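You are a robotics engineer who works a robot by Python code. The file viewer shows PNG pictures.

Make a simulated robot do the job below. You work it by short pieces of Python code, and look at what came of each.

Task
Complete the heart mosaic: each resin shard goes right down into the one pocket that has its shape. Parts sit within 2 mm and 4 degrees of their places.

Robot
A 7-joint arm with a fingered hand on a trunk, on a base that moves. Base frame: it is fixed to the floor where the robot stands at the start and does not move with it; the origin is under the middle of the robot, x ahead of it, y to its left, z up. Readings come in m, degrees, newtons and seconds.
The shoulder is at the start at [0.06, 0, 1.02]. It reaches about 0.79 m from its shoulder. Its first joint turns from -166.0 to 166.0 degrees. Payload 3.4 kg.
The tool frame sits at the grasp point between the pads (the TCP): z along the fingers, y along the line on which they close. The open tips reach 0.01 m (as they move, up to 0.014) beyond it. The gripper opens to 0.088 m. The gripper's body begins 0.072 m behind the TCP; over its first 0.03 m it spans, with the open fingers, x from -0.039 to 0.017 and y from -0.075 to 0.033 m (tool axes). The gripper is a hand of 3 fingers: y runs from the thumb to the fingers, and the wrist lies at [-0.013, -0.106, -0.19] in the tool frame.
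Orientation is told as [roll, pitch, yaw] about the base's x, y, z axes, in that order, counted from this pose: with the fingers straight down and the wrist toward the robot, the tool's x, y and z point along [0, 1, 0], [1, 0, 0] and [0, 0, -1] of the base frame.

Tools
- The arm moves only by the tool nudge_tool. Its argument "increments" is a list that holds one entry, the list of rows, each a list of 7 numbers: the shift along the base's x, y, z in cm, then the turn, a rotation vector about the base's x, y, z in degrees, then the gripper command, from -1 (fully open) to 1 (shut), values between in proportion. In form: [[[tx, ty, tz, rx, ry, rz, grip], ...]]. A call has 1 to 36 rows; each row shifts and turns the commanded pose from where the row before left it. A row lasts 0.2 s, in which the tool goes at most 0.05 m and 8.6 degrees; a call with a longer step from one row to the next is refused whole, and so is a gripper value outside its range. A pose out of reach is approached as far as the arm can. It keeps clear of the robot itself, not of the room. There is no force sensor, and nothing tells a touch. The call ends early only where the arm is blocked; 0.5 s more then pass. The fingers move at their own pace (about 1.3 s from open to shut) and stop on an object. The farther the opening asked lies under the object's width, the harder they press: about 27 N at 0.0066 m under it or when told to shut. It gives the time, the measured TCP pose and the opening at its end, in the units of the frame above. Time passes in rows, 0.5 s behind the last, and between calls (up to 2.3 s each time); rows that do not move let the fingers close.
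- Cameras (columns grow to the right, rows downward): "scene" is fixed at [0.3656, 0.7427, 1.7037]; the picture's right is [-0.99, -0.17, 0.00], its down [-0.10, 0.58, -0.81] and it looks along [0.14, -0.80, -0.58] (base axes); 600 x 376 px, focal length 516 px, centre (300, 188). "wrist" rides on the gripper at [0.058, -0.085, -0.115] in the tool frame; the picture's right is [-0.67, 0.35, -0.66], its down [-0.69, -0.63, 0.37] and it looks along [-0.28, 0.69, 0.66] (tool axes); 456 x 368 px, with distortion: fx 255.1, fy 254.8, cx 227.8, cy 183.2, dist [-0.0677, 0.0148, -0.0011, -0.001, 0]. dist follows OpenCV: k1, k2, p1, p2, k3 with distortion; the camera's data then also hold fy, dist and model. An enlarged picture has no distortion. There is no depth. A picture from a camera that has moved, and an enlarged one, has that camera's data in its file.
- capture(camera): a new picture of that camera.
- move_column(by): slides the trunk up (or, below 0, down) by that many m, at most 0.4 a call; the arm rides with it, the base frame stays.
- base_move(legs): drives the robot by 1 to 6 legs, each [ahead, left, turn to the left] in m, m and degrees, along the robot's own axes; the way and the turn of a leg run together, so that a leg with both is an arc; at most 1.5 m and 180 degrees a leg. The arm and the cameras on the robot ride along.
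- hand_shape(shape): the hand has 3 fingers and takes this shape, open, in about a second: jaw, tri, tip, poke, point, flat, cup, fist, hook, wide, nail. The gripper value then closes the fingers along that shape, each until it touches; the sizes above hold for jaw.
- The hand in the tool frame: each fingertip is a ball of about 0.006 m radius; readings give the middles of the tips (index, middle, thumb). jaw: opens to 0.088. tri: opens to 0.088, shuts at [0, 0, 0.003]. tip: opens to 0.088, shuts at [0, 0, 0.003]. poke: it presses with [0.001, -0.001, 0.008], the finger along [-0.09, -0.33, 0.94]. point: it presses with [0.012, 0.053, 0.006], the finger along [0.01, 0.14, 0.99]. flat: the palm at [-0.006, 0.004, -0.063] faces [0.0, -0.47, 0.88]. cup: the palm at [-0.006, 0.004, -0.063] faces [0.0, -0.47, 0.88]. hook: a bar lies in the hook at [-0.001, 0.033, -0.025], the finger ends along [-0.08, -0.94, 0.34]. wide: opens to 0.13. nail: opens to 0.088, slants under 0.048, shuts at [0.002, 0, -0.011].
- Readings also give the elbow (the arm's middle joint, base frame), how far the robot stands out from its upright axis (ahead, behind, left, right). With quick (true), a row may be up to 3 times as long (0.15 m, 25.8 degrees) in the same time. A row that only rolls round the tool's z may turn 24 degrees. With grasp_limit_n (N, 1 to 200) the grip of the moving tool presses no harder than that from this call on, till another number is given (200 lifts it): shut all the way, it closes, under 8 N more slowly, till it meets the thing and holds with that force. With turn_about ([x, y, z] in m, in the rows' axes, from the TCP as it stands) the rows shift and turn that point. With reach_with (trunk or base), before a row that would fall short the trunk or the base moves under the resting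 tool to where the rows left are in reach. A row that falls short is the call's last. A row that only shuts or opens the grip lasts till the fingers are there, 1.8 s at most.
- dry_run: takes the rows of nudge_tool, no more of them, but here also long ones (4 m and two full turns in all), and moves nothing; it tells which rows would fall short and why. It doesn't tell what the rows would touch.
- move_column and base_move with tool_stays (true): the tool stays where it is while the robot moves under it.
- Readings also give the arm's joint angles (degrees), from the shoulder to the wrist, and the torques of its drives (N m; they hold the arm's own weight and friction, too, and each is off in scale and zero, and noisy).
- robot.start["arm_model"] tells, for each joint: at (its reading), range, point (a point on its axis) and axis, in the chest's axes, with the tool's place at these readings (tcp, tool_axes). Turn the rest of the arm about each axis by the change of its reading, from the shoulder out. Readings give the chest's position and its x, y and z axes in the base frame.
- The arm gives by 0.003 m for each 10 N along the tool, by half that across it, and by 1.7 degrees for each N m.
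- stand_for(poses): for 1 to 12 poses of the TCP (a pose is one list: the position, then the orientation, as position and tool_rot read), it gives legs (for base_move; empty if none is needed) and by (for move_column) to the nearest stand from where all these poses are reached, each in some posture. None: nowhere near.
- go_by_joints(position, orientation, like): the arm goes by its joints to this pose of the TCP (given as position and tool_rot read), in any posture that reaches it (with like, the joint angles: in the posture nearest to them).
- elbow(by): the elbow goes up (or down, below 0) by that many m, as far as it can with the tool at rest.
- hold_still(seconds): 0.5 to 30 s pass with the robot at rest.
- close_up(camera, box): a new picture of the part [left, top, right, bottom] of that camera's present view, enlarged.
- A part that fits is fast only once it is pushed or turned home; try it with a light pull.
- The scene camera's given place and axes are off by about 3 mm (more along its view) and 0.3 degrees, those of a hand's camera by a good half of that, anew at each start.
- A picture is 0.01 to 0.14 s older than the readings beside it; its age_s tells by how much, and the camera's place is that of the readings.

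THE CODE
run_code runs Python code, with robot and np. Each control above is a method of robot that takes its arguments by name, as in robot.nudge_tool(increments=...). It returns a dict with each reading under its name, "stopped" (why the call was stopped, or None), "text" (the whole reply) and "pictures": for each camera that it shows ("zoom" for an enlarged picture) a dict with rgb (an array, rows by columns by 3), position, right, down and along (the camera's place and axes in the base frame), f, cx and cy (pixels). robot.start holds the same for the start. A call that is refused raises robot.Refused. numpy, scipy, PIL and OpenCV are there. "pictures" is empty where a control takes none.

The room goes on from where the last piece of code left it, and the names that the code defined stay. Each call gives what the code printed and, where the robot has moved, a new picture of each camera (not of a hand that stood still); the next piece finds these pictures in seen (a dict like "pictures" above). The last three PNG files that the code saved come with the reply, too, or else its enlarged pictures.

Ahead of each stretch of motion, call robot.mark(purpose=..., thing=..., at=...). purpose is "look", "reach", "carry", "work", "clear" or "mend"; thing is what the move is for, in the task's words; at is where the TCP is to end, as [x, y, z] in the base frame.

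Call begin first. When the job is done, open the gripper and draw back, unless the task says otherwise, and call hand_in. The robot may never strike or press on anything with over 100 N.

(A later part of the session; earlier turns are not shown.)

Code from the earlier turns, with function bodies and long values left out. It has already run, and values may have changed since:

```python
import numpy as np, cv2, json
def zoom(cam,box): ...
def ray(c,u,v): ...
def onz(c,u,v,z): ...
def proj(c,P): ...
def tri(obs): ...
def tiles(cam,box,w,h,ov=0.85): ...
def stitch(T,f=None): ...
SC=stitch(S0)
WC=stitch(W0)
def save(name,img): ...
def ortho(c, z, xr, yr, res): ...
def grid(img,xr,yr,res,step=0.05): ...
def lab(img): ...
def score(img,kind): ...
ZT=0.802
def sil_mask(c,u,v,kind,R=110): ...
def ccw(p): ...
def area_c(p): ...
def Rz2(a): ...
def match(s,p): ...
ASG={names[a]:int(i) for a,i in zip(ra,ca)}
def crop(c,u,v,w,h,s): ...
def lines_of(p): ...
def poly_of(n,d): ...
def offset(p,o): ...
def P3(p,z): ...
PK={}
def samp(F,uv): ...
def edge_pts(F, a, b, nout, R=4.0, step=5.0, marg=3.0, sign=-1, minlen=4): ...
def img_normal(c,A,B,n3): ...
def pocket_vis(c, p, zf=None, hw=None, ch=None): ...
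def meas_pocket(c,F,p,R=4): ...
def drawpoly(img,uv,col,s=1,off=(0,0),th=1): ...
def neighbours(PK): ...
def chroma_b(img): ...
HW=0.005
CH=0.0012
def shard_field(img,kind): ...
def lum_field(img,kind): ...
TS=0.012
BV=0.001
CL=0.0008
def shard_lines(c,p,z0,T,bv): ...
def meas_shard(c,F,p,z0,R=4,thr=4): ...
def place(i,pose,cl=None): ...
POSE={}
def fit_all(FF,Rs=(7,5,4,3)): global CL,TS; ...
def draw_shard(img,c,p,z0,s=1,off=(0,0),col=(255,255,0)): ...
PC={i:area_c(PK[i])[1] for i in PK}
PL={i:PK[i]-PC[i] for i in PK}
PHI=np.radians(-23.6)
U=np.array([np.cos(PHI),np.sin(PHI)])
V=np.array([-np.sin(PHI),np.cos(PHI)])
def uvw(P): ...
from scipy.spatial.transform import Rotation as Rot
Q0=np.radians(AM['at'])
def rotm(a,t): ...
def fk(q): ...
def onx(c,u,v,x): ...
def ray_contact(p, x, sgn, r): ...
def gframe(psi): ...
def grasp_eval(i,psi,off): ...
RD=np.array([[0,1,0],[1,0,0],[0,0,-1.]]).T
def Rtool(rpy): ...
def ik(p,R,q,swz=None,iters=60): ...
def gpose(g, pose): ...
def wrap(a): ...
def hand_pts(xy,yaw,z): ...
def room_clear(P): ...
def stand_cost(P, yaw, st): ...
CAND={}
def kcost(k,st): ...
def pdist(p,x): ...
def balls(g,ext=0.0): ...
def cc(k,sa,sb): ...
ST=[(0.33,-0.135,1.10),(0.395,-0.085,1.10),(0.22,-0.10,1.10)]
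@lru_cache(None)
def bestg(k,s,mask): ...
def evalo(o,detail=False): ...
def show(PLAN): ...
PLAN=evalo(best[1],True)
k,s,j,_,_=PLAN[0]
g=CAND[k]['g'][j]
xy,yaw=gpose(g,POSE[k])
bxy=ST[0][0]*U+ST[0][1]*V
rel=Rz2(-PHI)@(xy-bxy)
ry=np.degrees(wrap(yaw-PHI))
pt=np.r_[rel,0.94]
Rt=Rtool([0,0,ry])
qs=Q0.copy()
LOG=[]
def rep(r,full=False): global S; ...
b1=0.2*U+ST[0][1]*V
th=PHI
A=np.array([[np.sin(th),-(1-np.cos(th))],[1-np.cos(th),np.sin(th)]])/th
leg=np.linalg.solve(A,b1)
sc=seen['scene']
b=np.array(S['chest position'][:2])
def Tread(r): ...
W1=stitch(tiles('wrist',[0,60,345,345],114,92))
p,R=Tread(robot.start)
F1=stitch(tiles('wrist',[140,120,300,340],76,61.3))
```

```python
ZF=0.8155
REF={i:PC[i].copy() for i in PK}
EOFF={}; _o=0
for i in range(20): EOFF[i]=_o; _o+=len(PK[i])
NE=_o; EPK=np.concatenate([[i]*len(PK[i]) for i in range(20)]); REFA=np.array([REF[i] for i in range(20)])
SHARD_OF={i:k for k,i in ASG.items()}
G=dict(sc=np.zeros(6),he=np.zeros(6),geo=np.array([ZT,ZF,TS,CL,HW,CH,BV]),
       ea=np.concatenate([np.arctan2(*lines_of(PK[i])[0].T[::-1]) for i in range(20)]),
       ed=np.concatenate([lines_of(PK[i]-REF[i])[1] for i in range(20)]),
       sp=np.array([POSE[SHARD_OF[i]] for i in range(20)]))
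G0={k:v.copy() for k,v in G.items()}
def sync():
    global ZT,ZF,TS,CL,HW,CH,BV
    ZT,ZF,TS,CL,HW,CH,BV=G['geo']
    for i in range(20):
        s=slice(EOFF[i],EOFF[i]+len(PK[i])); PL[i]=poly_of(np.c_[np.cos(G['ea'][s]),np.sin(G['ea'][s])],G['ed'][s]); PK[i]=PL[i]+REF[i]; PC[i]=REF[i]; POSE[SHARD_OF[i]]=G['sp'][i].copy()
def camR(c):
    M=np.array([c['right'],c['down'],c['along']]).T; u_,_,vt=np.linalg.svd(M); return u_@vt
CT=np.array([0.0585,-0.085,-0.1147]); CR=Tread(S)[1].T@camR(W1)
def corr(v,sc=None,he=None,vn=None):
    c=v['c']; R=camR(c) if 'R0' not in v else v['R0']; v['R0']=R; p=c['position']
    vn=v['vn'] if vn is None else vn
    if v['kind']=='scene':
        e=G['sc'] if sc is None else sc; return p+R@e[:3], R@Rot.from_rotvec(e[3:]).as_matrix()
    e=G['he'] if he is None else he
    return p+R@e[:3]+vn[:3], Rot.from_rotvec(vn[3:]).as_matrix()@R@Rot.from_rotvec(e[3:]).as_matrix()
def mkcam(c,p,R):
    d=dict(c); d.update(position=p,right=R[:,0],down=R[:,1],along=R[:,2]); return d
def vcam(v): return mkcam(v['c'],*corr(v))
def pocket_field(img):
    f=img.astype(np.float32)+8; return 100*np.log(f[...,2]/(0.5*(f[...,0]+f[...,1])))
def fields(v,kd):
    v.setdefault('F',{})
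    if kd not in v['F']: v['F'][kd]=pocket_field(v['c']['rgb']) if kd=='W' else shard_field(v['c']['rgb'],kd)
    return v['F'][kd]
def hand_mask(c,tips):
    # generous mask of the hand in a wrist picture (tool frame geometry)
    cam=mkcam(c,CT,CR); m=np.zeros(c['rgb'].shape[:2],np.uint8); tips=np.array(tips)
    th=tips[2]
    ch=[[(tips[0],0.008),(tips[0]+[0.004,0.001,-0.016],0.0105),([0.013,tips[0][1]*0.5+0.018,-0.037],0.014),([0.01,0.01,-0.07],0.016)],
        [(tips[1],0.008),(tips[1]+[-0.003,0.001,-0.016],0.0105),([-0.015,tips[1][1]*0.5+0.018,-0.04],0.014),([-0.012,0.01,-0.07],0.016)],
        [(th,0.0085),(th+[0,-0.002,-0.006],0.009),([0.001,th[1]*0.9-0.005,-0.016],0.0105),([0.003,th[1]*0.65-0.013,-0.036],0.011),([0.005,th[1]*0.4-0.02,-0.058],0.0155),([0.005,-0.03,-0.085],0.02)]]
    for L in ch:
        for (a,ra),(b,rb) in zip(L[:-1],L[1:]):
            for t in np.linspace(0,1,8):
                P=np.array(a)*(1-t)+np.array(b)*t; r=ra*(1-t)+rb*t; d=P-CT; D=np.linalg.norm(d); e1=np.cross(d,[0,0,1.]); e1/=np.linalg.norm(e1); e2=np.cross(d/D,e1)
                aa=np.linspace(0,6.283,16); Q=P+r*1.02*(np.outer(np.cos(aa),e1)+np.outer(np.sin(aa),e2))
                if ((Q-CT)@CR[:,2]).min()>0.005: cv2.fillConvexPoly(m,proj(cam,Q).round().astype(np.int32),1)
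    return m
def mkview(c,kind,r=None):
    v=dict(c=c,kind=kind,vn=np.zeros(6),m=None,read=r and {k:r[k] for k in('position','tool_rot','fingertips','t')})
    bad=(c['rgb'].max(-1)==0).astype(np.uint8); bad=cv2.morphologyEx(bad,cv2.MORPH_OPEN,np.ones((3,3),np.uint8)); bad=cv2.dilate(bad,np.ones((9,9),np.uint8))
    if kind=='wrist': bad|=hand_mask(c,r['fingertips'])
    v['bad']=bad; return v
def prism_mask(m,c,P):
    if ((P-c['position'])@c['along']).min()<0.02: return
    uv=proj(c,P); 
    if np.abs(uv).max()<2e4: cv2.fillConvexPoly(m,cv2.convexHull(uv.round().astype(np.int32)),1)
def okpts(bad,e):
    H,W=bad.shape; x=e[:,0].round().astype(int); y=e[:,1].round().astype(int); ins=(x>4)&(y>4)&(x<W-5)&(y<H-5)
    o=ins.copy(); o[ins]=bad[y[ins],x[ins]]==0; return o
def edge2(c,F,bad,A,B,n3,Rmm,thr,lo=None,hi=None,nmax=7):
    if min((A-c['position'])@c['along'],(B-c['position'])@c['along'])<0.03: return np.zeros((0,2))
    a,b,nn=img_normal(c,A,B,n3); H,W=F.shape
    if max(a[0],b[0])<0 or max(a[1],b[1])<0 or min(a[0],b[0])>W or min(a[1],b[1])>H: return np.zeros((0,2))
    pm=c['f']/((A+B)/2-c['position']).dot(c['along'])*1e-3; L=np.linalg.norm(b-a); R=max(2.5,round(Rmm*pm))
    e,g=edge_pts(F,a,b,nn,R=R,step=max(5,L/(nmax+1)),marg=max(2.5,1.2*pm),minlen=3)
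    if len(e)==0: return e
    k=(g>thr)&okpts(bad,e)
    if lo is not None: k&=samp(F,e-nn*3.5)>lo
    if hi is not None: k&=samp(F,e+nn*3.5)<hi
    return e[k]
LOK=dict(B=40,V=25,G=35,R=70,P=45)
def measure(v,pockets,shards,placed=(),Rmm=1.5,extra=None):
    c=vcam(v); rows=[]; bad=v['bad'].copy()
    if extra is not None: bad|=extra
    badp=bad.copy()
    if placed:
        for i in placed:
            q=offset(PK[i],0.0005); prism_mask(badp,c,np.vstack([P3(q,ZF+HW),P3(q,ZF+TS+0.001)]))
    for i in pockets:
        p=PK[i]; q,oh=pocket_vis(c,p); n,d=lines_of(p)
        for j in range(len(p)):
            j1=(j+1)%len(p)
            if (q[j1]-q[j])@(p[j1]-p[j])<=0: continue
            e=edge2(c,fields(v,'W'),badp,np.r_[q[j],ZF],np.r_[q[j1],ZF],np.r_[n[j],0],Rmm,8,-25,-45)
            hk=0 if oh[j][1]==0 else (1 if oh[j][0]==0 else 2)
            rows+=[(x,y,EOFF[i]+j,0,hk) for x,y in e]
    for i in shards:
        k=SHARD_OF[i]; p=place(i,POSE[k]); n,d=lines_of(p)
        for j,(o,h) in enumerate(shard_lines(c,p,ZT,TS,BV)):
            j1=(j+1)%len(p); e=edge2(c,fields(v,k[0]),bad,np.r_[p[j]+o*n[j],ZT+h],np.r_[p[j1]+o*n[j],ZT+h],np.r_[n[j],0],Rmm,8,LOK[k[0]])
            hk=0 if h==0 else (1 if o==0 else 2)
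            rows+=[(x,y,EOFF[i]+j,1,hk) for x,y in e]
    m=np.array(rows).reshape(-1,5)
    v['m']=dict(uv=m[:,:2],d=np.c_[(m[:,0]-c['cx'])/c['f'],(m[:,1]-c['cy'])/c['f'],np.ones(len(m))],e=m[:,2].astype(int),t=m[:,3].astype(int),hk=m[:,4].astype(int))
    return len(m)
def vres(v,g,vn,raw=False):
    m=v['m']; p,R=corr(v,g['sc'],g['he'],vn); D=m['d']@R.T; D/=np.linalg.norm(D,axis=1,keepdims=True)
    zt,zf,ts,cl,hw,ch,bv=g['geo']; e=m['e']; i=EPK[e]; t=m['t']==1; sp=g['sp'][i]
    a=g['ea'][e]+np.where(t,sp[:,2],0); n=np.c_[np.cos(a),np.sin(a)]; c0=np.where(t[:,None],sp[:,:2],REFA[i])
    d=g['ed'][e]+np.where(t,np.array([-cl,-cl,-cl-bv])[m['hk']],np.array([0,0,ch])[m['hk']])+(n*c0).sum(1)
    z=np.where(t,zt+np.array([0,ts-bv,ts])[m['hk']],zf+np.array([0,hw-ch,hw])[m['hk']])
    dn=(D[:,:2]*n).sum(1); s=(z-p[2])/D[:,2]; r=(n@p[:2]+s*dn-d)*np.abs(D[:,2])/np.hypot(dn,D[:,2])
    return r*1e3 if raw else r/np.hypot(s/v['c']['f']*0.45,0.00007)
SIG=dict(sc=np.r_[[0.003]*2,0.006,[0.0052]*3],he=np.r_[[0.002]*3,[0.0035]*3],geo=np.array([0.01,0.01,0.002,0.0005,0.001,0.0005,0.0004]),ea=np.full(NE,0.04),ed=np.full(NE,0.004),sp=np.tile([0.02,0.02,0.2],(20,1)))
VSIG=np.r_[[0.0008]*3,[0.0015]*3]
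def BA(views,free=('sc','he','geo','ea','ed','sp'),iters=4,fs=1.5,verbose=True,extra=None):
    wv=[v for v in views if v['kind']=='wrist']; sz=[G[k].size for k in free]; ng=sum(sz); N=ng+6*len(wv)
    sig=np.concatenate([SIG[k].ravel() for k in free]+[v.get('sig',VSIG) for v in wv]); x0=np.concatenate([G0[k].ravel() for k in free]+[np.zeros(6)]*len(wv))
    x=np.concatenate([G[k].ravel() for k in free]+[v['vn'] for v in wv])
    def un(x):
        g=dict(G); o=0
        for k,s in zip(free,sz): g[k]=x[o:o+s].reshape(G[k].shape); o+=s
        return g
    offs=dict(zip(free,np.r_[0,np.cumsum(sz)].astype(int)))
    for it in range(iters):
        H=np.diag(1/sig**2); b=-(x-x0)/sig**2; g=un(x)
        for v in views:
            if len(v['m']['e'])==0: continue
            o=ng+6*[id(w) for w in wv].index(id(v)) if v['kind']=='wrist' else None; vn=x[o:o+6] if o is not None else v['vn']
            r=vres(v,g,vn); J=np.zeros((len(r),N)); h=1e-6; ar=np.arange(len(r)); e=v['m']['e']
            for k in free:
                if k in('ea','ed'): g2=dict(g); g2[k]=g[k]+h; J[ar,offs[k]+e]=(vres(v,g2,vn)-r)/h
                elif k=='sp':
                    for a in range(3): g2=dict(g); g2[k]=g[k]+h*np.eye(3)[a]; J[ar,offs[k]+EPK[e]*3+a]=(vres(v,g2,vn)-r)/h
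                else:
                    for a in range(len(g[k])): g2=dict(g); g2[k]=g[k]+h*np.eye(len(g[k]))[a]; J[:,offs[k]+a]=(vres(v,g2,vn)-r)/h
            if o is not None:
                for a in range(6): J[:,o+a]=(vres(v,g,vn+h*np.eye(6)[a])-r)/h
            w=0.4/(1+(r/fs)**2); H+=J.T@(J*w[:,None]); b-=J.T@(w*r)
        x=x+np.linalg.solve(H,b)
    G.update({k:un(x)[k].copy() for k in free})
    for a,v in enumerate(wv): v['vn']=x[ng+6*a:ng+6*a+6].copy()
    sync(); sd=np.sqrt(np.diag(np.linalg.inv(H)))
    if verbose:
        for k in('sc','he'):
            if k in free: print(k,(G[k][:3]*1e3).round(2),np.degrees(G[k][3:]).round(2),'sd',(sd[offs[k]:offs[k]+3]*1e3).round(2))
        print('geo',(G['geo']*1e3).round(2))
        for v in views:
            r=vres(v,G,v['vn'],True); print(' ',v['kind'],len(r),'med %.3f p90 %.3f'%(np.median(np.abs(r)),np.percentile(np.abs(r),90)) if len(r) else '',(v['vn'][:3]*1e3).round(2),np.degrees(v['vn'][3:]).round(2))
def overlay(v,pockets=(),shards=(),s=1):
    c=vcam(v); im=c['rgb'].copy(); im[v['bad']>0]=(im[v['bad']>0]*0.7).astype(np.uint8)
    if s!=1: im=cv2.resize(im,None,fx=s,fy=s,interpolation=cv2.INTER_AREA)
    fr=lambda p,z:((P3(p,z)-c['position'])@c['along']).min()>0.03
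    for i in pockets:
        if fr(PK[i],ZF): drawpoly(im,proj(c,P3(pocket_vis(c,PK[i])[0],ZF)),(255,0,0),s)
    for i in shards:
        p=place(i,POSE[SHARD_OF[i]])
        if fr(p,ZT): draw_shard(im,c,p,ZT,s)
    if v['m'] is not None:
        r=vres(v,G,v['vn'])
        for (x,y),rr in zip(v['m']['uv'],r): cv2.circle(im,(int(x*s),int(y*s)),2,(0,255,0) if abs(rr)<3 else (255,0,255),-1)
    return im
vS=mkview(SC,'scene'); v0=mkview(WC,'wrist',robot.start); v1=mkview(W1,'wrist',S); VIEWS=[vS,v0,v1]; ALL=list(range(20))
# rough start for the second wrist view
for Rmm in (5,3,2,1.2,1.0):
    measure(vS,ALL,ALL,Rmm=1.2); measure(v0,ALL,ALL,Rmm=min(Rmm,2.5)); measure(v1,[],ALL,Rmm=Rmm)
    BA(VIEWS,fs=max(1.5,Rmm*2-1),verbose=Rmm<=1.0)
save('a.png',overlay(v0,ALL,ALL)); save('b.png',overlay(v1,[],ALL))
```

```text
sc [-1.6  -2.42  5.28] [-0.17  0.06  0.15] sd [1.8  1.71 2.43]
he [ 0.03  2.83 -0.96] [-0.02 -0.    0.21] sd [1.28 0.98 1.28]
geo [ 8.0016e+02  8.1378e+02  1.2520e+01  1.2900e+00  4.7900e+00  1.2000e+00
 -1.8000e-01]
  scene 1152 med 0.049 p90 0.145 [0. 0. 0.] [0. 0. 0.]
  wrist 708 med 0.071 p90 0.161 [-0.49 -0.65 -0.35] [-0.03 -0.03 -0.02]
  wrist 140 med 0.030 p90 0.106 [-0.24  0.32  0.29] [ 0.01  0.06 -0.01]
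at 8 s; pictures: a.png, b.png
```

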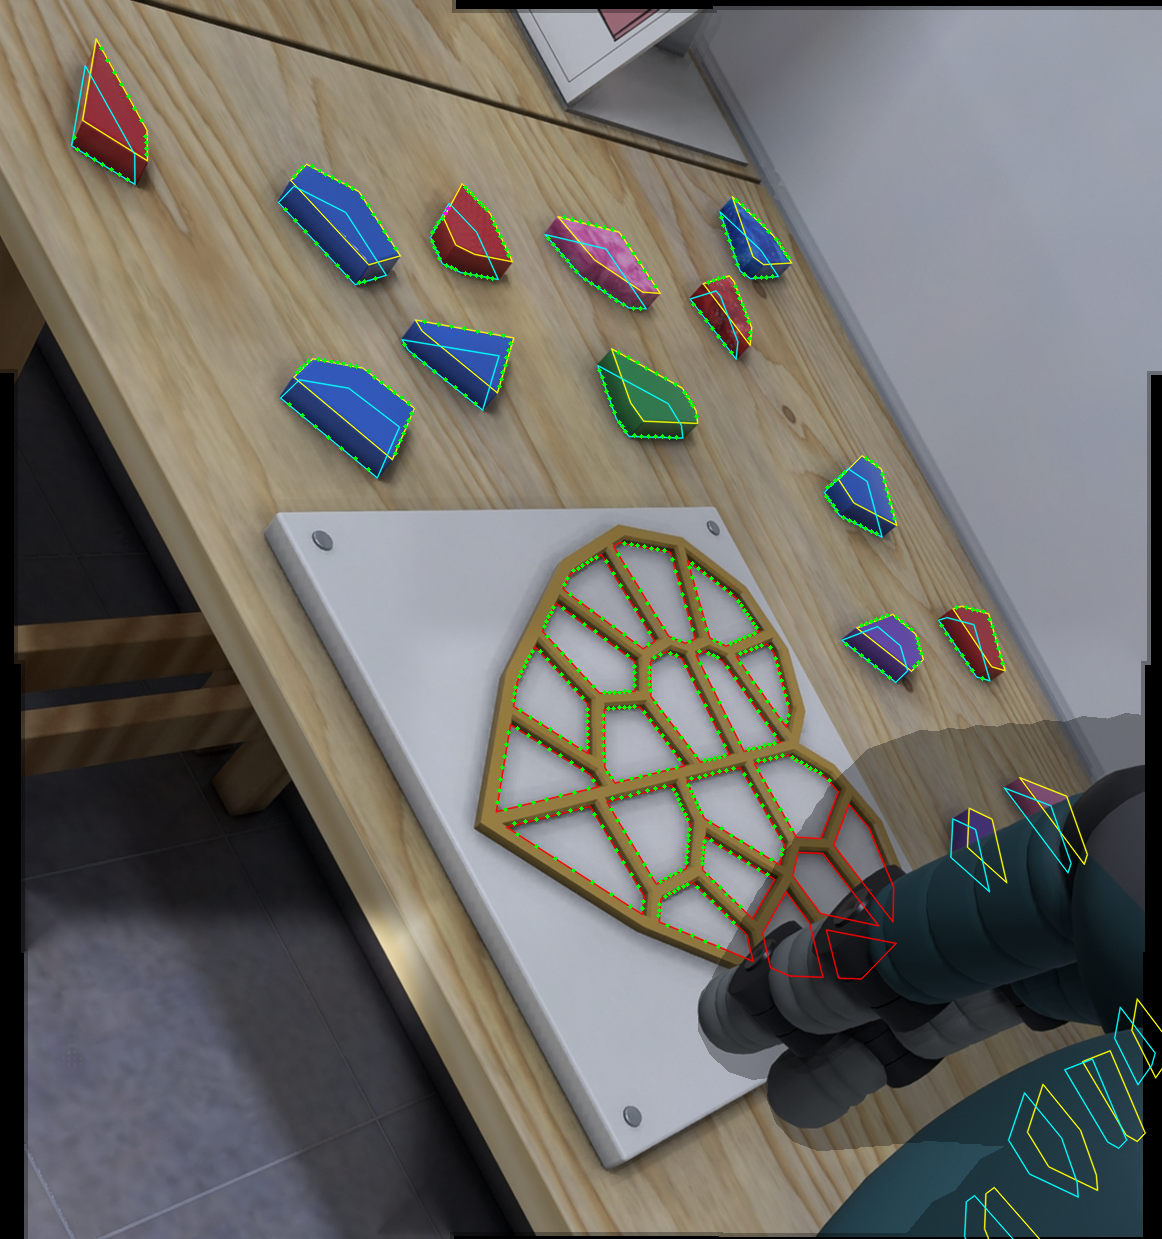

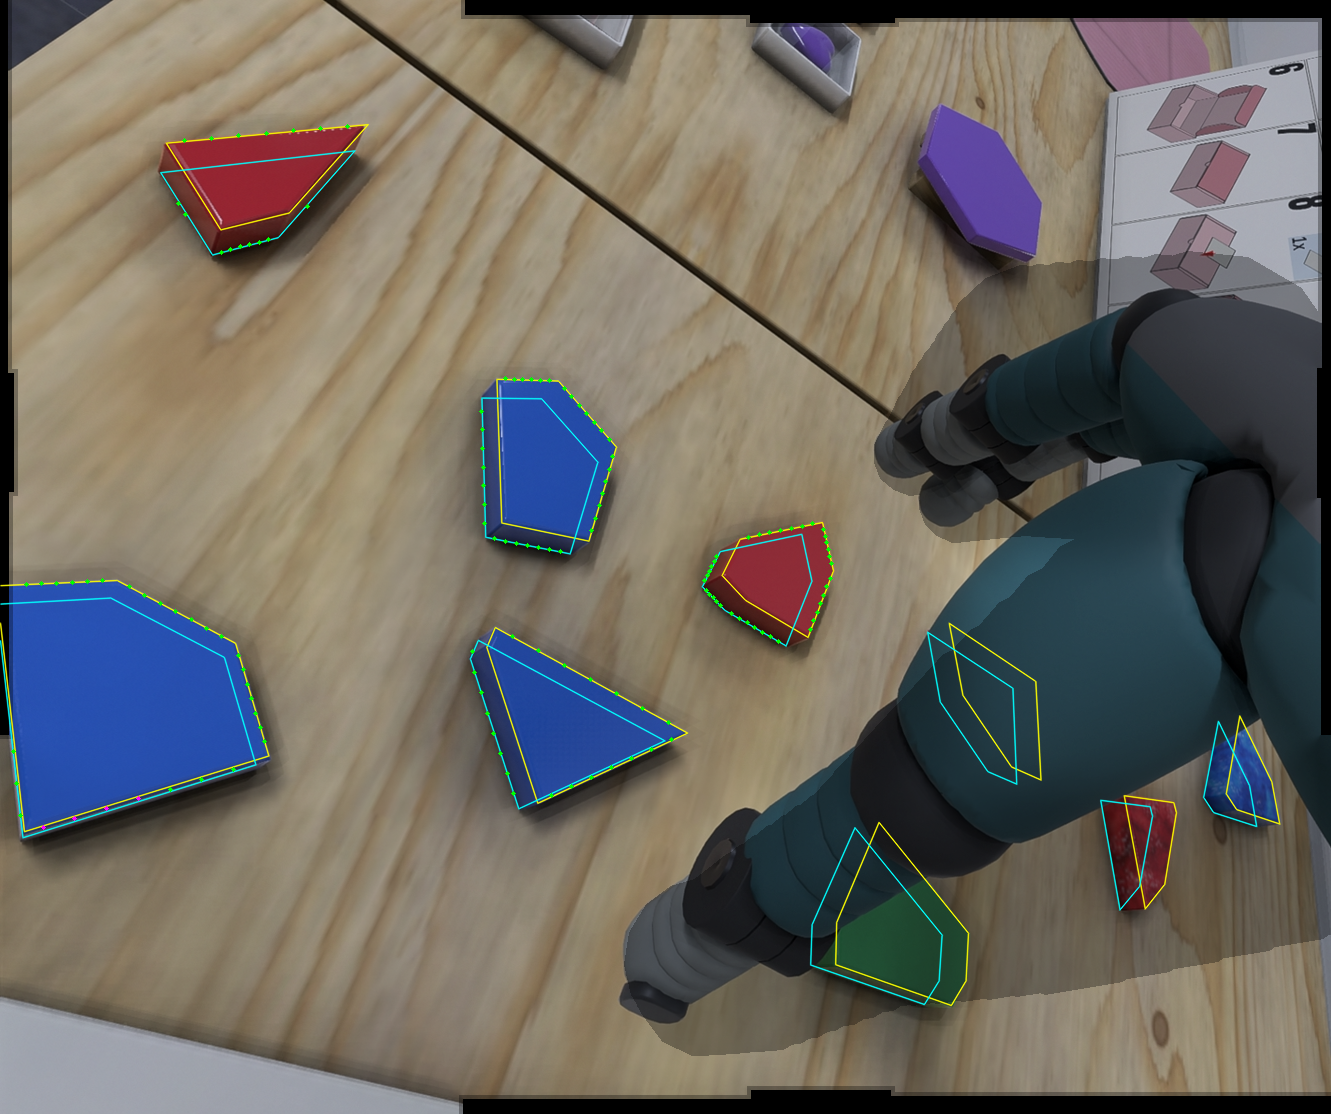

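```python
def toolcam(c): return mkcam(c,CT+CR@G['he'][:3],CR@Rot.from_rotvec(G['he'][3:]).as_matrix())
def draw_ball(im,cam,P,r,col=(255,255,0),s=1,off=(0,0)):
    d=P-cam['position']; D=np.linalg.norm(d); e1=np.cross(d,[0.1,0,1.]); e1/=np.linalg.norm(e1); e2=np.cross(d/D,e1); aa=np.linspace(0,6.283,40)
    drawpoly(im,proj(cam,P+r*(np.outer(np.cos(aa),e1)+np.outer(np.sin(aa),e2))),col,s,off)
print(CT, CR@G['he'][:3])
im=F1['rgb'].copy()
for P in S['fingertips']:
    draw_ball(im,toolcam(F1),np.array(P),0.006); draw_ball(im,mkcam(F1,CT,CR),np.array(P),0.006,(255,0,0))
a=cv2.resize(im[260:500,490:770],None,fx=3,fy=3,interpolation=cv2.INTER_CUBIC); b=cv2.resize(im[1050:1290,80:360],None,fx=3,fy=3,interpolation=cv2.INTER_CUBIC)
save('a.png',np.hstack([a,b]))
z=zoom('wrist',[105,215,181,276]); z2=zoom('wrist',[0,215,76,276])
save('b.png',cv2.resize(np.hstack([z['rgb'],z2['rgb']]),None,fx=2,fy=2,interpolation=cv2.INTER_CUBIC))
HS=stitch(tiles('scene',[200,150,300,235],100,62.6)); vv=mkview(HS,'scene'); c=vcam(vv); im=cv2.resize(HS['rgb'],None,fx=2,fy=2,interpolation=cv2.INTER_CUBIC)
p,R=Tread(S)
for P in S['fingertips']: draw_ball(im,c,p+R@np.array(P),0.006,s=2)
save('c.png',im)
```

```text
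[ 0.0585 -0.085  -0.1147] [-0.00168215 -0.00244361  0.00038204]
at 8 s; pictures: a.png, b.png, c.png
```

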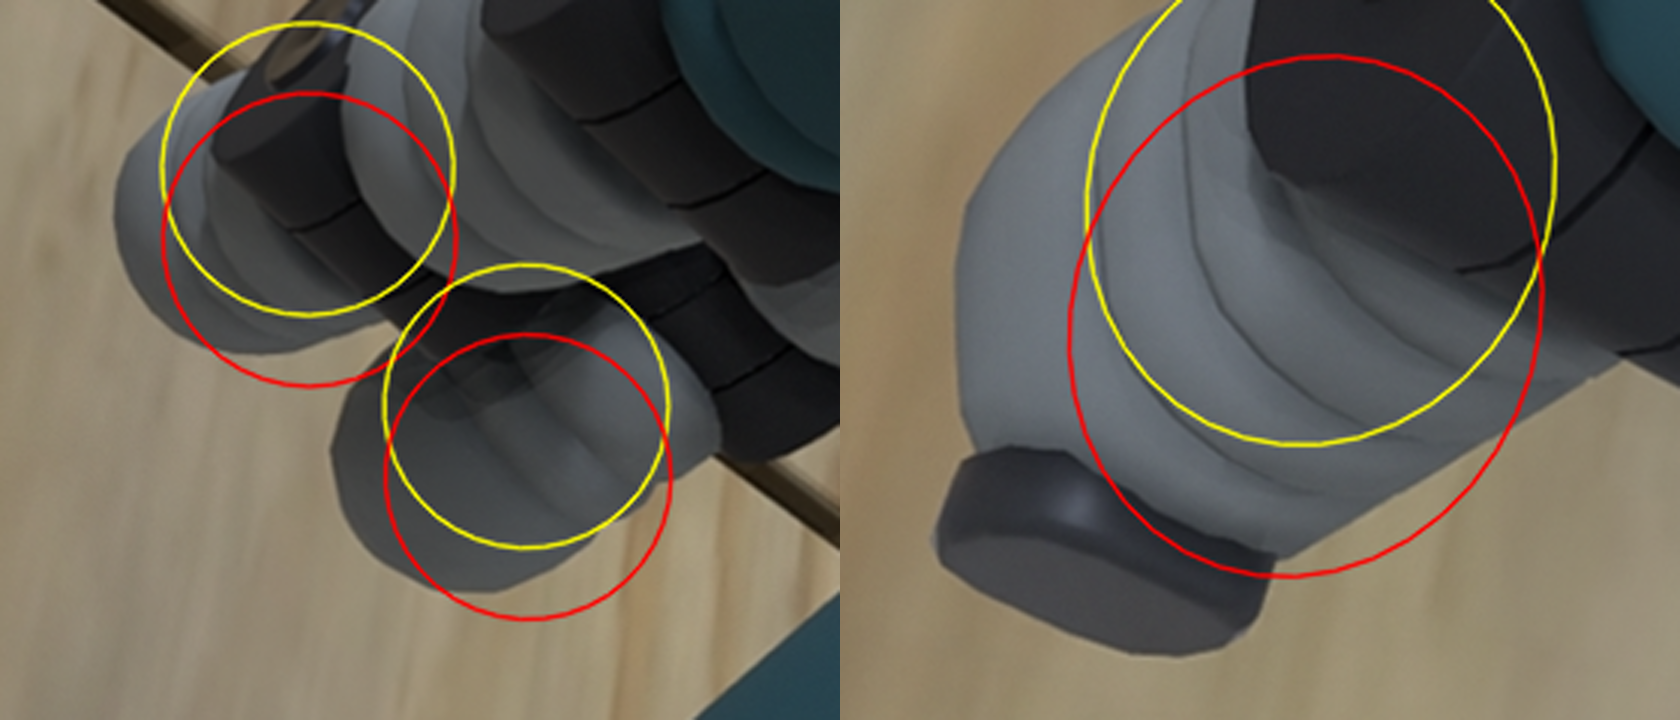

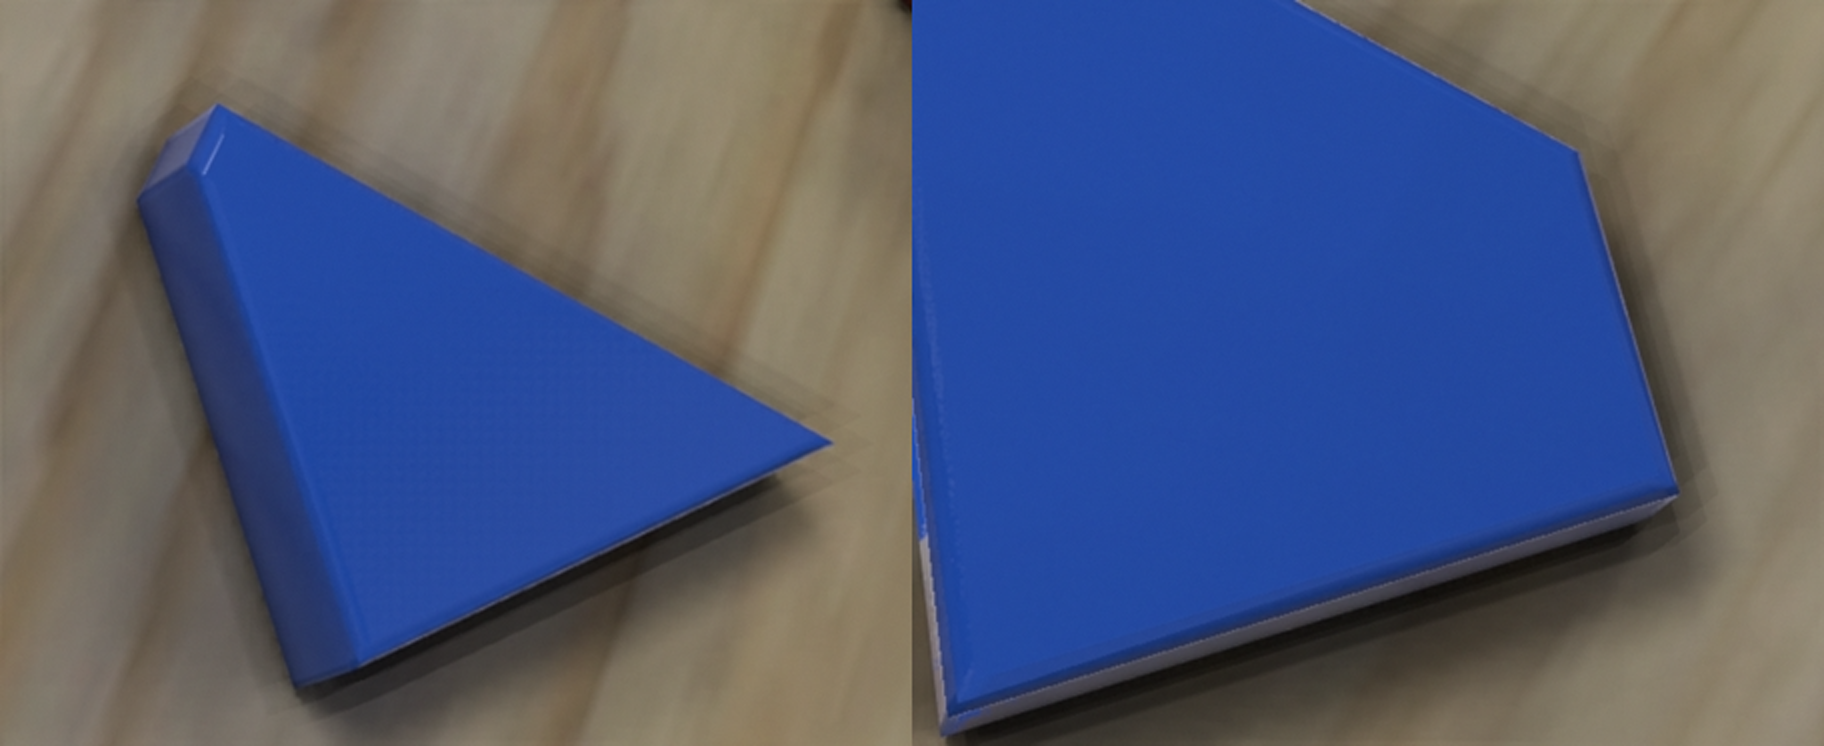

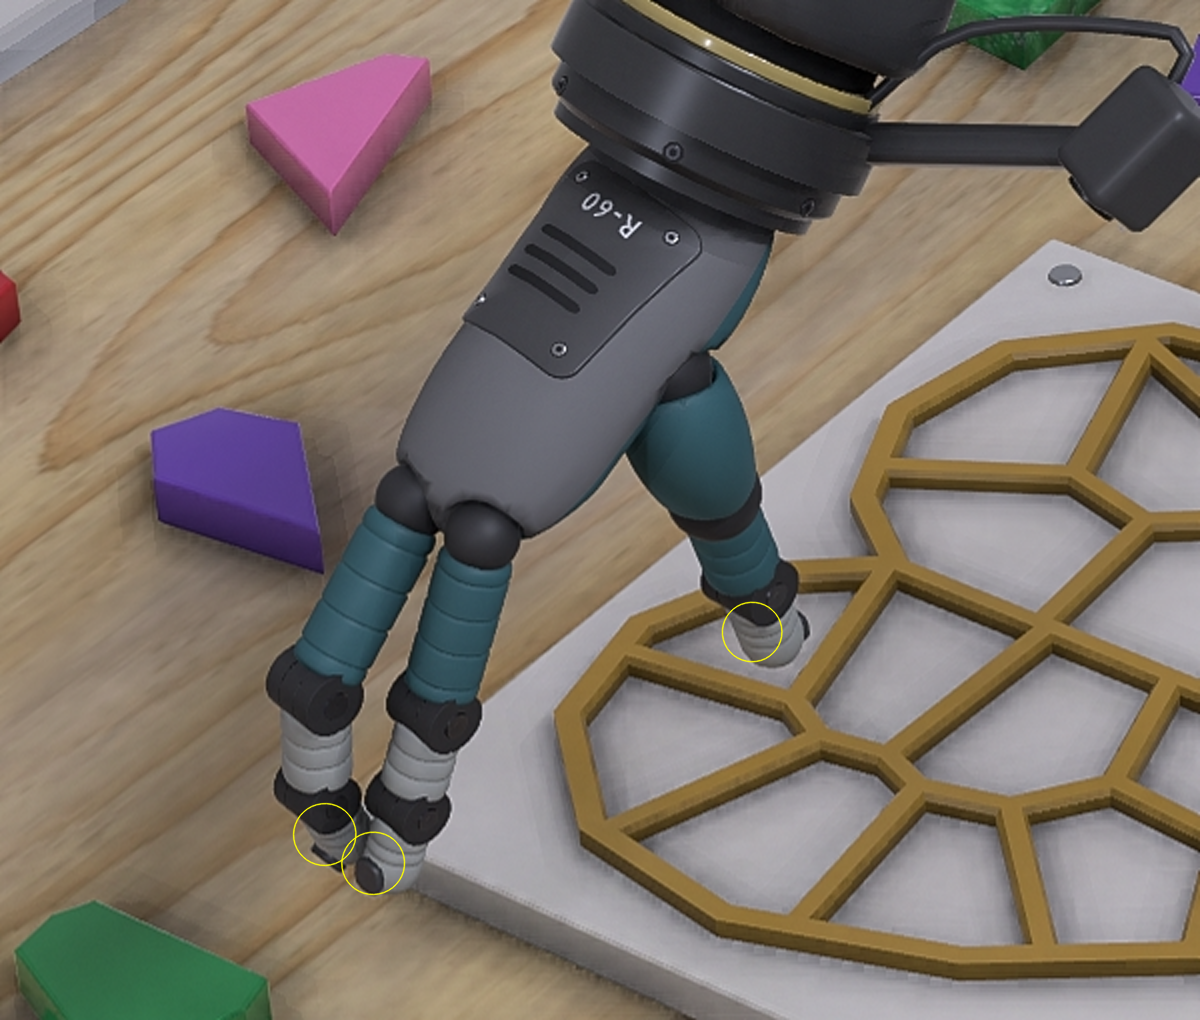

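```python
def vres(v,g,vn,raw=False):
    m=v['m']; p,R=corr(v,g['sc'],g['he'],vn); D=m['d']@R.T; D/=np.linalg.norm(D,axis=1,keepdims=True)
    zt,zf,ts,cl,hw,ch,bv=g['geo']; e=m['e']; i=EPK[e]; t=m['t']==1; sp=g['sp'][i]
    a=g['ea'][e]+np.where(t,sp[:,2],0); n=np.c_[np.cos(a),np.sin(a)]; c0=np.where(t[:,None],sp[:,:2],REFA[i])
    d=g['ed'][e]+np.where(t,-cl-bv,np.array([0,0,ch])[m['hk']])+(n*c0).sum(1)
    z=np.where(t,zt+np.array([bv,ts-bv,ts-bv])[m['hk']],zf+np.array([0,hw-ch,hw])[m['hk']])
    dn=(D[:,:2]*n).sum(1); s=(z-p[2])/D[:,2]; r=(n@p[:2]+s*dn-d)*np.abs(D[:,2])/np.hypot(dn,D[:,2])-t*bv
    return r*1e3 if raw else r/np.hypot(s/v['c']['f']*0.45,0.00007)
def sil_edges(c,p,Rb=np.eye(3),tb=np.zeros(3)):
    # silhouette segments of a rounded prism p (body frame, z from 0 to TS)
    n,d=lines_of(p); C=Rb.T@(c['position']-tb); out=[]
    for j in range(len(p)):
        a,b=p[j],p[(j+1)%len(p)]; x=n[j]@C[:2]-d[j]; h=C[2]-TS/2; L=np.hypot(x,h)
        if x>0 and x/np.linalg.norm(C-np.r_[(a+b)/2,0])<0.16: continue
        if x>0: hk=0; m=np.array([h,-x])/L; z=BV+BV*m[1]
        else: hk=1; m=np.array([h,-x])/L; z=TS-BV+BV*m[1]
        o=-BV+BV*m[0]
        out.append((j,hk,Rb@np.r_[a+o*n[j],z]+tb,Rb@np.r_[b+o*n[j],z]+tb,Rb@np.r_[n[j],0]))
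    return out
def measure(v,pockets,shards,placed=(),Rmm=1.5,extra=None):
    c=vcam(v); rows=[]; bad=v['bad'].copy()
    if extra is not None: bad|=extra
    badp=bad.copy()
    for i in placed:
        q=offset(PK[i],0.0005); prism_mask(badp,c,np.vstack([P3(q,ZF+HW),P3(q,ZF+TS+0.001)]))
    for i in pockets:
        p=PK[i]; q,oh=pocket_vis(c,p); n,d=lines_of(p)
        for j in range(len(p)):
            j1=(j+1)%len(p)
            if (q[j1]-q[j])@(p[j1]-p[j])<=0: continue
            e=edge2(c,fields(v,'W'),badp,np.r_[q[j],ZF],np.r_[q[j1],ZF],np.r_[n[j],0],Rmm,8,-25,-45)
            hk=0 if oh[j][1]==0 else (1 if oh[j][0]==0 else 2)
            rows+=[(x,y,EOFF[i]+j,0,hk) for x,y in e]
    for i in shards:
        k=SHARD_OF[i]
        for j,hk,A,B,n3 in sil_edges(c,place(i,POSE[k]),tb=np.array([0,0,ZT])):
            rows+=[(x,y,EOFF[i]+j,1,hk) for x,y in edge2(c,fields(v,k[0]),bad,A,B,n3,Rmm,8,LOK[k[0]])]
    m=np.array(rows).reshape(-1,5)
    v['m']=dict(uv=m[:,:2],d=np.c_[(m[:,0]-c['cx'])/c['f'],(m[:,1]-c['cy'])/c['f'],np.ones(len(m))],e=m[:,2].astype(int),t=m[:,3].astype(int),hk=m[:,4].astype(int))
    return len(m)
G['geo'][[2,3,6]]=[0.0133,0.001,0.001]; G0['geo'][[2,3,6]]=[0.0133,0.001,0.001]; sync()
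f1=lambda pts,off:(np.array(pts,float)+0.5)/3-0.5+off
TIPO=[f1([(115,215),(125,275),(160,322),(210,347),(270,352),(125,160),(165,115)],(490,260)),
      f1([(332,450),(345,515),(385,562),(440,588),(495,591),(560,565),(345,405)],(490,260)),
      f1(np.array([(955,270),(957,350),(965,420),(967,205)])-(840,0),(80,1050))]
for t_,P in zip(TIPO,S['fingertips']):
    cam=mkcam(F1,CT,CR); D=ray(cam,t_[:,0],t_[:,1]); P=np.array(P); dist=np.linalg.norm(P-CT); w=(P-CT)/dist; e1=np.cross(w,[0,0,1.]); e1/=np.linalg.norm(e1); e2=np.cross(w,e1)
    X=np.c_[D@e1,D@e2]/(D@w)[:,None]*dist; s=np.linalg.lstsq(np.c_[2*X,np.ones(len(X))],(X**2).sum(1),rcond=None)[0]
    print('centre off',((s[0]*e1+s[1]*e2)*1e3).round(2),'r',np.sqrt(s[2]+s[:2]@s[:2]).round(4))
TIPS1=np.array(S['fingertips']); SCT=(np.array([(391,861),(774,637)])+0.5)/2-0.5
def extra_res(g,vns):
    p=CT+CR@g['he'][:3]; R=CR@Rot.from_rotvec(g['he'][3:]).as_matrix(); cam=mkcam(F1,p,R); out=[]
    for t_,P,w in zip(TIPO,TIPS1,(1,1,0.5)):
        D=ray(cam,t_[:,0],t_[:,1]); out.append(w*(np.linalg.norm(np.cross(P-p,D),axis=1)-0.006)/0.0005)
    pc,Rc=corr(v1,g['sc'],g['he'],vns[id(v1)]); Rt=Rc@R.T; pt=pc-Rt@p
    cs=mkcam(HS,*corr(vS,g['sc'],g['he'])); uv=proj(cs,pt+TIPS1[[0,2]]@Rt.T); out.append((uv-SCT).ravel()/1.5)
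    return np.concatenate(out)
def BA(views,free=('sc','he','geo','ea','ed','sp'),iters=4,fs=1.5,verbose=True,extra=extra_res):
    wv=[v for v in views if v['kind']=='wrist']; sz=[G[k].size for k in free]; ng=sum(sz); N=ng+6*len(wv)
    sig=np.concatenate([SIG[k].ravel() for k in free]+[v.get('sig',VSIG) for v in wv]); x0=np.concatenate([G0[k].ravel() for k in free]+[np.zeros(6)]*len(wv))
    x=np.concatenate([G[k].ravel() for k in free]+[v['vn'] for v in wv]); vo={id(w):ng+6*a for a,w in enumerate(wv)}
    def un(x):
        g=dict(G); o=0
        for k,s in zip(free,sz): g[k]=x[o:o+s].reshape(G[k].shape); o+=s
        return g
    offs=dict(zip(free,np.r_[0,np.cumsum(sz)].astype(int))); h=1e-6
    for it in range(iters):
        H=np.diag(1/sig**2); b=-(x-x0)/sig**2; g=un(x)
        for v in views:
            if len(v['m']['e'])==0: continue
            o=vo.get(id(v)); vn=x[o:o+6] if o is not None else v['vn']
            r=vres(v,g,vn); J=np.zeros((len(r),N)); ar=np.arange(len(r)); e=v['m']['e']
            for k in free:
                if k in('ea','ed'): g2=dict(g); g2[k]=g[k]+h; J[ar,offs[k]+e]=(vres(v,g2,vn)-r)/h
                elif k=='sp':
                    for a in range(3): g2=dict(g); g2[k]=g[k]+h*np.eye(3)[a]; J[ar,offs[k]+EPK[e]*3+a]=(vres(v,g2,vn)-r)/h
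                else:
                    for a in range(len(g[k])): g2=dict(g); g2[k]=g[k]+h*np.eye(len(g[k]))[a]; J[:,offs[k]+a]=(vres(v,g2,vn)-r)/h
            if o is not None:
                for a in range(6): J[:,o+a]=(vres(v,g,vn+h*np.eye(6)[a])-r)/h
            w=0.4/(1+(r/fs)**2); H+=J.T@(J*w[:,None]); b-=J.T@(w*r)
        if extra is not None and 'he' in free and id(v1) in vo:
            fx=lambda x: extra(un(x),{i_:x[o:o+6] for i_,o in vo.items()}); r=fx(x); J=np.zeros((len(r),N))
            for a in list(range(12))+list(range(vo[id(v1)],vo[id(v1)]+6)): x2=x.copy(); x2[a]+=h; J[:,a]=(fx(x2)-r)/h
            H+=J.T@J; b-=J.T@r; rex=r
        x=x+np.linalg.solve(H,b)
    G.update({k:un(x)[k].copy() for k in free})
    for a,v in enumerate(wv): v['vn']=x[ng+6*a:ng+6*a+6].copy()
    sync(); sd=np.sqrt(np.diag(np.linalg.inv(H)))
    if verbose:
        for k in('sc','he'):
            if k in free: print(k,(G[k][:3]*1e3).round(2),np.degrees(G[k][3:]).round(2),'sd',(sd[offs[k]:offs[k]+3]*1e3).round(2))
        if 'he' in free: print('he in tool',(CR@G['he'][:3]*1e3).round(2),'extra',rex.round(1))
        print('geo',['%.2f'%a for a in G['geo']*1e3])
        for v in views:
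            r=vres(v,G,v['vn'],True); print(' ',v['kind'],len(r),'med %.3f p90 %.3f'%(np.median(np.abs(r)),np.percentile(np.abs(r),90)) if len(r) else '',(v['vn'][:3]*1e3).round(2),np.degrees(v['vn'][3:]).round(2))
for Rmm in (1.5,1.0):
    measure(vS,ALL,ALL,Rmm=1.2); measure(v0,ALL,ALL,Rmm=Rmm); measure(v1,[],ALL,Rmm=Rmm); BA(VIEWS,verbose=Rmm<=1.0)
```

```text
centre off [ 2.24 -0.33  1.4 ] r 0.0055
centre off [ 2.11 -0.08  1.32] r 0.0059
centre off [-0.47  1.54 -0.71] r 0.0103
sc [-1.96 -3.67  5.77] [-0.17  0.03  0.08] sd [1.77 1.26 2.27]
he [2.22 1.33 0.04] [ 0.06 -0.02  0.14] sd [0.3  0.33 0.49]
he in tool [-2.41 -0.04 -0.94] extra [-0.5 -0.1 -0.  -0.3 -0.4 -0.5 -1.2  0.2  0.4  0.3  0.1  0.1  0.  -0.3
  0.8  0.8  1.1  0.9 -0.2  1.1 -1.6 -1.2]
geo ['801.85', '815.67', '13.09', '1.03', '4.77', '1.16', '0.84']
  scene 1141 med 0.047 p90 0.134 [0. 0. 0.] [0. 0. 0.]
  wrist 696 med 0.066 p90 0.150 [-1.18 -0.53 -0.34] [-0.   -0.   -0.03]
  wrist 130 med 0.024 p90 0.077 [-1.56 -0.78  0.18] [ 0.01  0.05 -0.05]
at 8 s; pictures: none, as the robot has not moved
```

```python
def grip_of(w): return float(np.clip(1-2*w/0.088,-1,1))
ch=np.array(S['chest position'][:2]); d=Rz2(-PHI)@(ST[0][0]*U+ST[0][1]*V-ch); print(d)
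robot.mark(purpose='reach',thing='green shard',at=[float(xy[0]),float(xy[1]),0.94])
rep(robot.base_move(legs=[[float(d[0]),0.0,0.0]]))
W2=stitch(tiles('wrist',[0,60,345,368],114,92)); v2=mkview(W2,'wrist',S); VIEWS.append(v2)
for Rmm in (3,1.5,1.0):
    measure(v2,ALL,ALL,Rmm=Rmm); BA(VIEWS,fs=max(1.5,2*Rmm-1),verbose=Rmm<=1.0)
p,R=Tread(S); print(R.T@(W2['position']-p))
save('a.png',overlay(v2,ALL,ALL))
```

```text
[ 0.12932085 -0.00212871]
t 10.0 pos [0.7743, -0.2377, 0.94] rot [-0.1, 0.1, 52.5] w 0.0877 stop None q [-17.7, 30.2, -1.7, 100.8, -127.0, -41.5, 81.8] ch [0.2501, -0.2543, 1.1]
sc [-3.15 -4.12  3.19] [-0.19  0.06  0.1 ] sd [1.62 1.11 2.01]
he [ 2.21  1.15 -0.4 ] [ 0.02 -0.02  0.18] sd [0.27 0.31 0.45]
he in tool [-2.16 -0.23 -1.29] extra [-0.4 -0.1 -0.1 -0.4 -0.5 -0.4 -1.1  0.2  0.4  0.2  0.1  0.1  0.  -0.3
  1.   1.   1.3  1.  -0.2  1.2 -1.9 -1.1]
geo ['801.52', '815.35', '13.05', '1.03', '4.76', '1.14', '0.76']
  scene 1141 med 0.049 p90 0.132 [0. 0. 0.] [0. 0. 0.]
  wrist 696 med 0.066 p90 0.156 [-1.37 -0.57 -0.42] [-0.01 -0.03 -0.01]
  wrist 130 med 0.027 p90 0.095 [-0.72 -0.62  0.05] [ 0.    0.02 -0.04]
  wrist 143 med 0.029 p90 0.122 [-1.78  0.17  0.16] [-0.01  0.08 -0.03]
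[ 0.05783631 -0.0862049  -0.11545084]
at 10 s; pictures: scene, wrist, a.png
```

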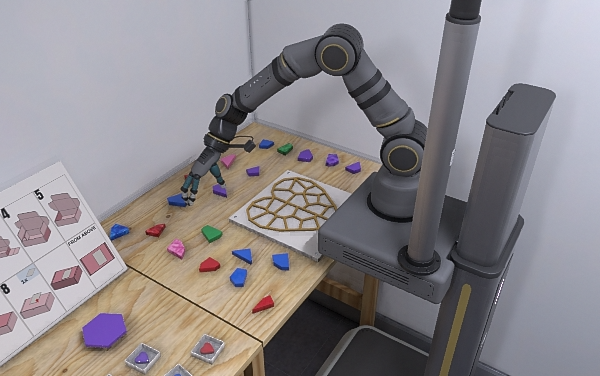

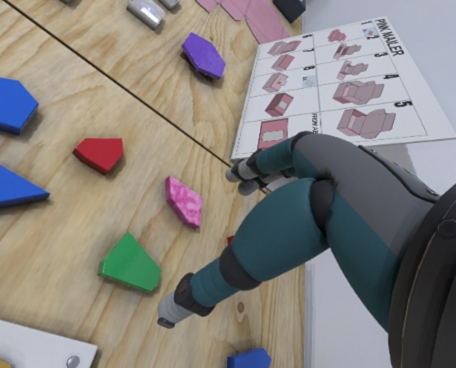

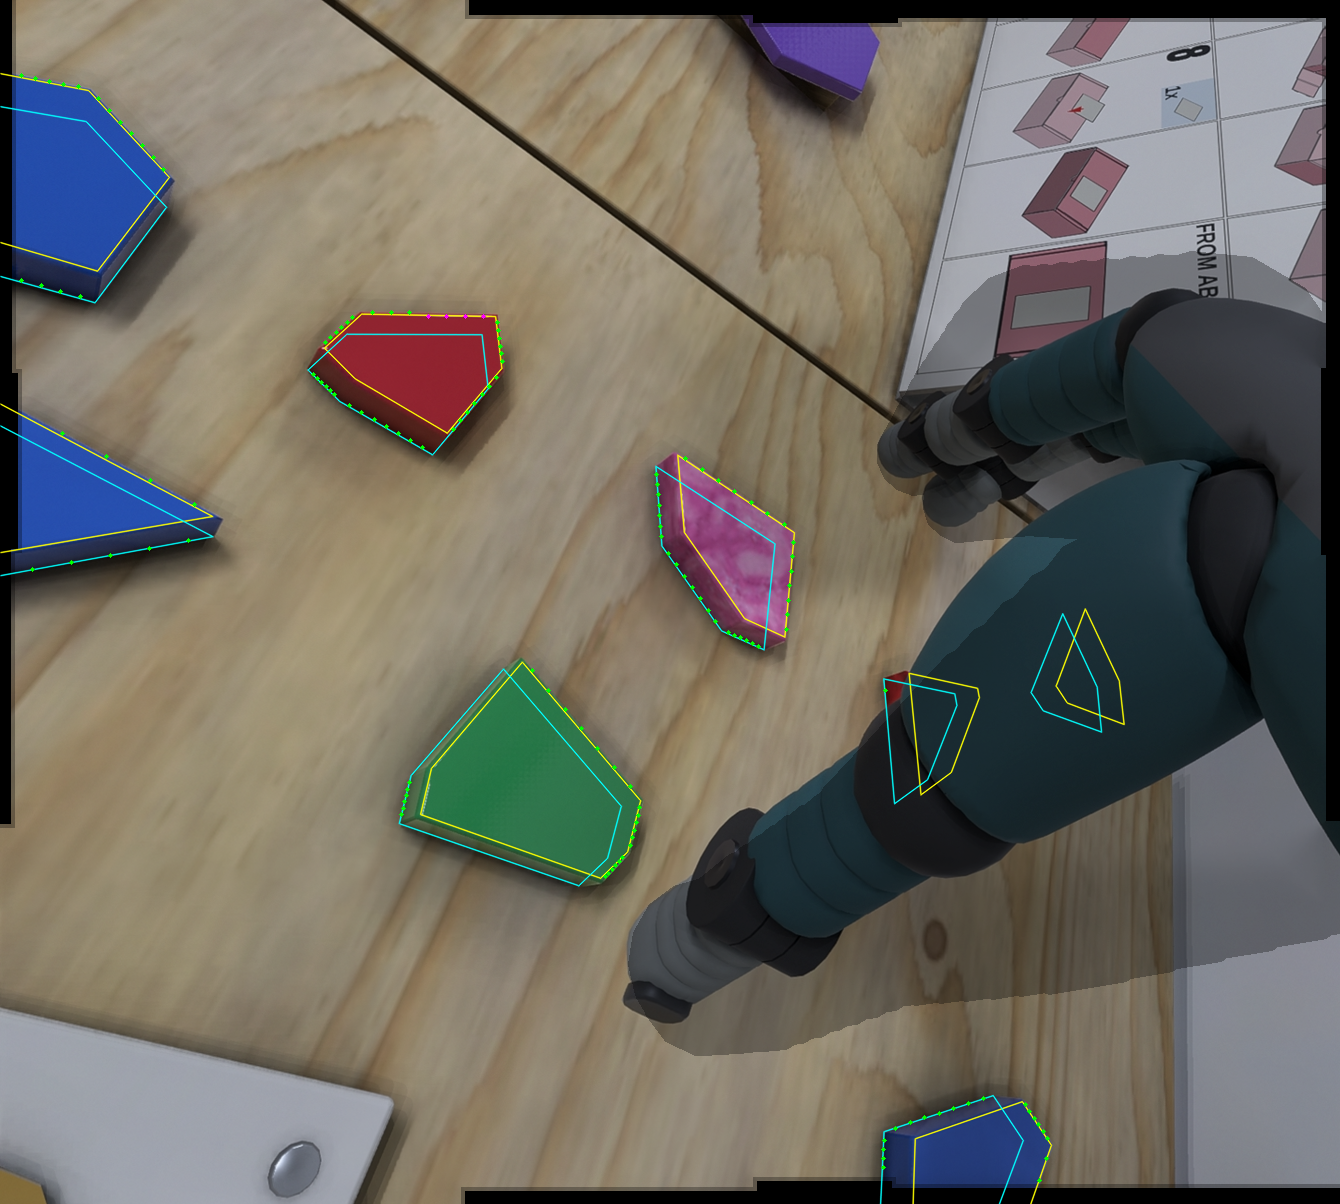

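```python
def he_pose(): return CT+CR@G['he'][:3],CR@Rot.from_rotvec(G['he'][3:]).as_matrix()
def true_tcp(v):
    pc,Rc=corr(v); p,R=he_pose(); Rt=Rc@R.T; return pc-Rt@p,Rt
def rpy(R): return Rot.from_matrix(R@RD.T).as_euler('xyz',degrees=True)
def sm(t): t=np.clip(t,0,1); return t*t*(3-2*t)
def rows_from(P,Rs,gs):
    return [[*(float(a) for a in (P[i+1]-P[i])*100),*(float(a) for a in np.degrees(Rot.from_matrix(Rs[i+1]@Rs[i].T).as_rotvec())),float(gs[i])] for i in range(len(P)-1)]
def line_rows(p0,R0,p1,R1,g0,g1,n):
    s=sm(np.arange(n+1)/n)*0.7+0.3*np.arange(n+1)/n; rv=Rot.from_matrix(R1@R0.T).as_rotvec()
    return rows_from([p0+(p1-p0)*a for a in s],[Rot.from_rotvec(rv*a).as_matrix()@R0 for a in s],[g1]*n)
GRIP=-1.0
def nudge(rows,**kw):
    global GRIP
    r=robot.nudge_tool(increments=[rows],**kw); GRIP=rows[-1][6]; return rep(r)
def regrasp(g):
    h=grasp_eval(g['i'],g['psi'],g['off']); h['s']=g.get('s',0); return h
k,s,j,_,_=PLAN[0]; g=regrasp(CAND[k]['g'][j]); xy,yaw=gpose(g,POSE[k]); wd=max(g['y'][:2])-g['y'][2]-0.012
p0,R0=true_tcp(v2); print(p0,rpy(R0),xy,np.degrees(wrap(yaw)),wd,g['y'],g['ang'])
p1=np.r_[xy,0.838]; R1=Rtool([0,0,np.degrees(yaw)])
robot.mark(purpose='reach',thing='green shard',at=[float(xy[0]),float(xy[1]),0.816])
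nudge(line_rows(p0,R0,p1,R1,GRIP,grip_of(wd+0.016),7)); print(S['fingertips'])
def wview(box=(60,90,330,330),w=114,h=92):
    return mkview(stitch(tiles('wrist',list(box),w,h)),'wrist',S)
v3=wview(w=76,h=61.3); VIEWS.append(v3)
for Rmm in (3,1.5,1.0):
    measure(v3,ALL,ALL,Rmm=Rmm); BA(VIEWS,fs=max(1.5,2*Rmm-1),verbose=Rmm<=1.0)
p,R=true_tcp(v3); print(p,rpy(R),'err',((p-p1)*1e3).round(2)); pr,Rr=Tread(S); print(Rr.T@(v3['c']['position']-pr))
im=overlay(v3,ALL,ALL)
for P in S['fingertips']: draw_ball(im,toolcam(v3['c']),np.array(P),0.006)
save('a.png',im)
```

```text
[ 0.77235648 -0.238767    0.9409938 ] [-1.01349451e-01  5.04238180e-02  5.25263424e+01] [ 0.77482473 -0.24211611] 52.36385883373583 0.03680023757598587 [np.float64(0.02614364122452618), np.float64(0.023349516588296045), np.float64(-0.022656596351459685)] [np.float64(10.907104791526525), np.float64(10.907104791526525), np.float64(14.61782282981201)]
t 11.9 pos [0.7762, -0.2413, 0.8364] rot [-0.1, 0.0, 52.5] w 0.0537 stop None q [-13.3, 45.6, 3.1, 98.4, -116.2, -33.1, 64.9] ch [0.2499, -0.2541, 1.1]
[[0.0061, 0.0316, 0.0043], [-0.0086, 0.0332, 0.0027], [-0.0004, -0.0336, 0.0032]]
sc [-3.51 -4.38  1.78] [-0.2   0.06  0.11] sd [1.58 1.07 1.87]
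he [ 2.14  1.13 -0.64] [ 0.02 -0.    0.23] sd [0.27 0.3  0.43]
he in tool [-2.03 -0.41 -1.41] extra [-0.4 -0.1 -0.1 -0.4 -0.6 -0.4 -1.   0.2  0.4  0.2  0.1  0.   0.  -0.3
  1.1  1.2  1.4  1.1 -0.2  1.2 -2.  -1. ]
geo ['801.26', '815.11', '13.07', '1.04', '4.76', '1.13', '0.75']
  scene 1141 med 0.049 p90 0.135 [0. 0. 0.] [0. 0. 0.]
  wrist 696 med 0.066 p90 0.154 [-1.48 -0.57 -0.49] [-0.03 -0.01  0.01]
  wrist 130 med 0.027 p90 0.098 [-0.34 -0.6  -0.1 ] [-0.01 -0.   -0.04]
  wrist 143 med 0.034 p90 0.115 [-1.2   0.12  0.03] [-0.03  0.07 -0.  ]
  wrist 40 med 0.021 p90 0.048 [-1.37  0.25  0.33] [ 0.08  0.05 -0.06]
[ 0.77525539 -0.2421098   0.83785705] [-4.41221528e-02  8.22818863e-02  5.24976544e+01] err [ 0.43  0.01 -0.14]
[ 0.05740175 -0.08541865 -0.11600036]
at 12 s; pictures: scene, wrist, a.png
```

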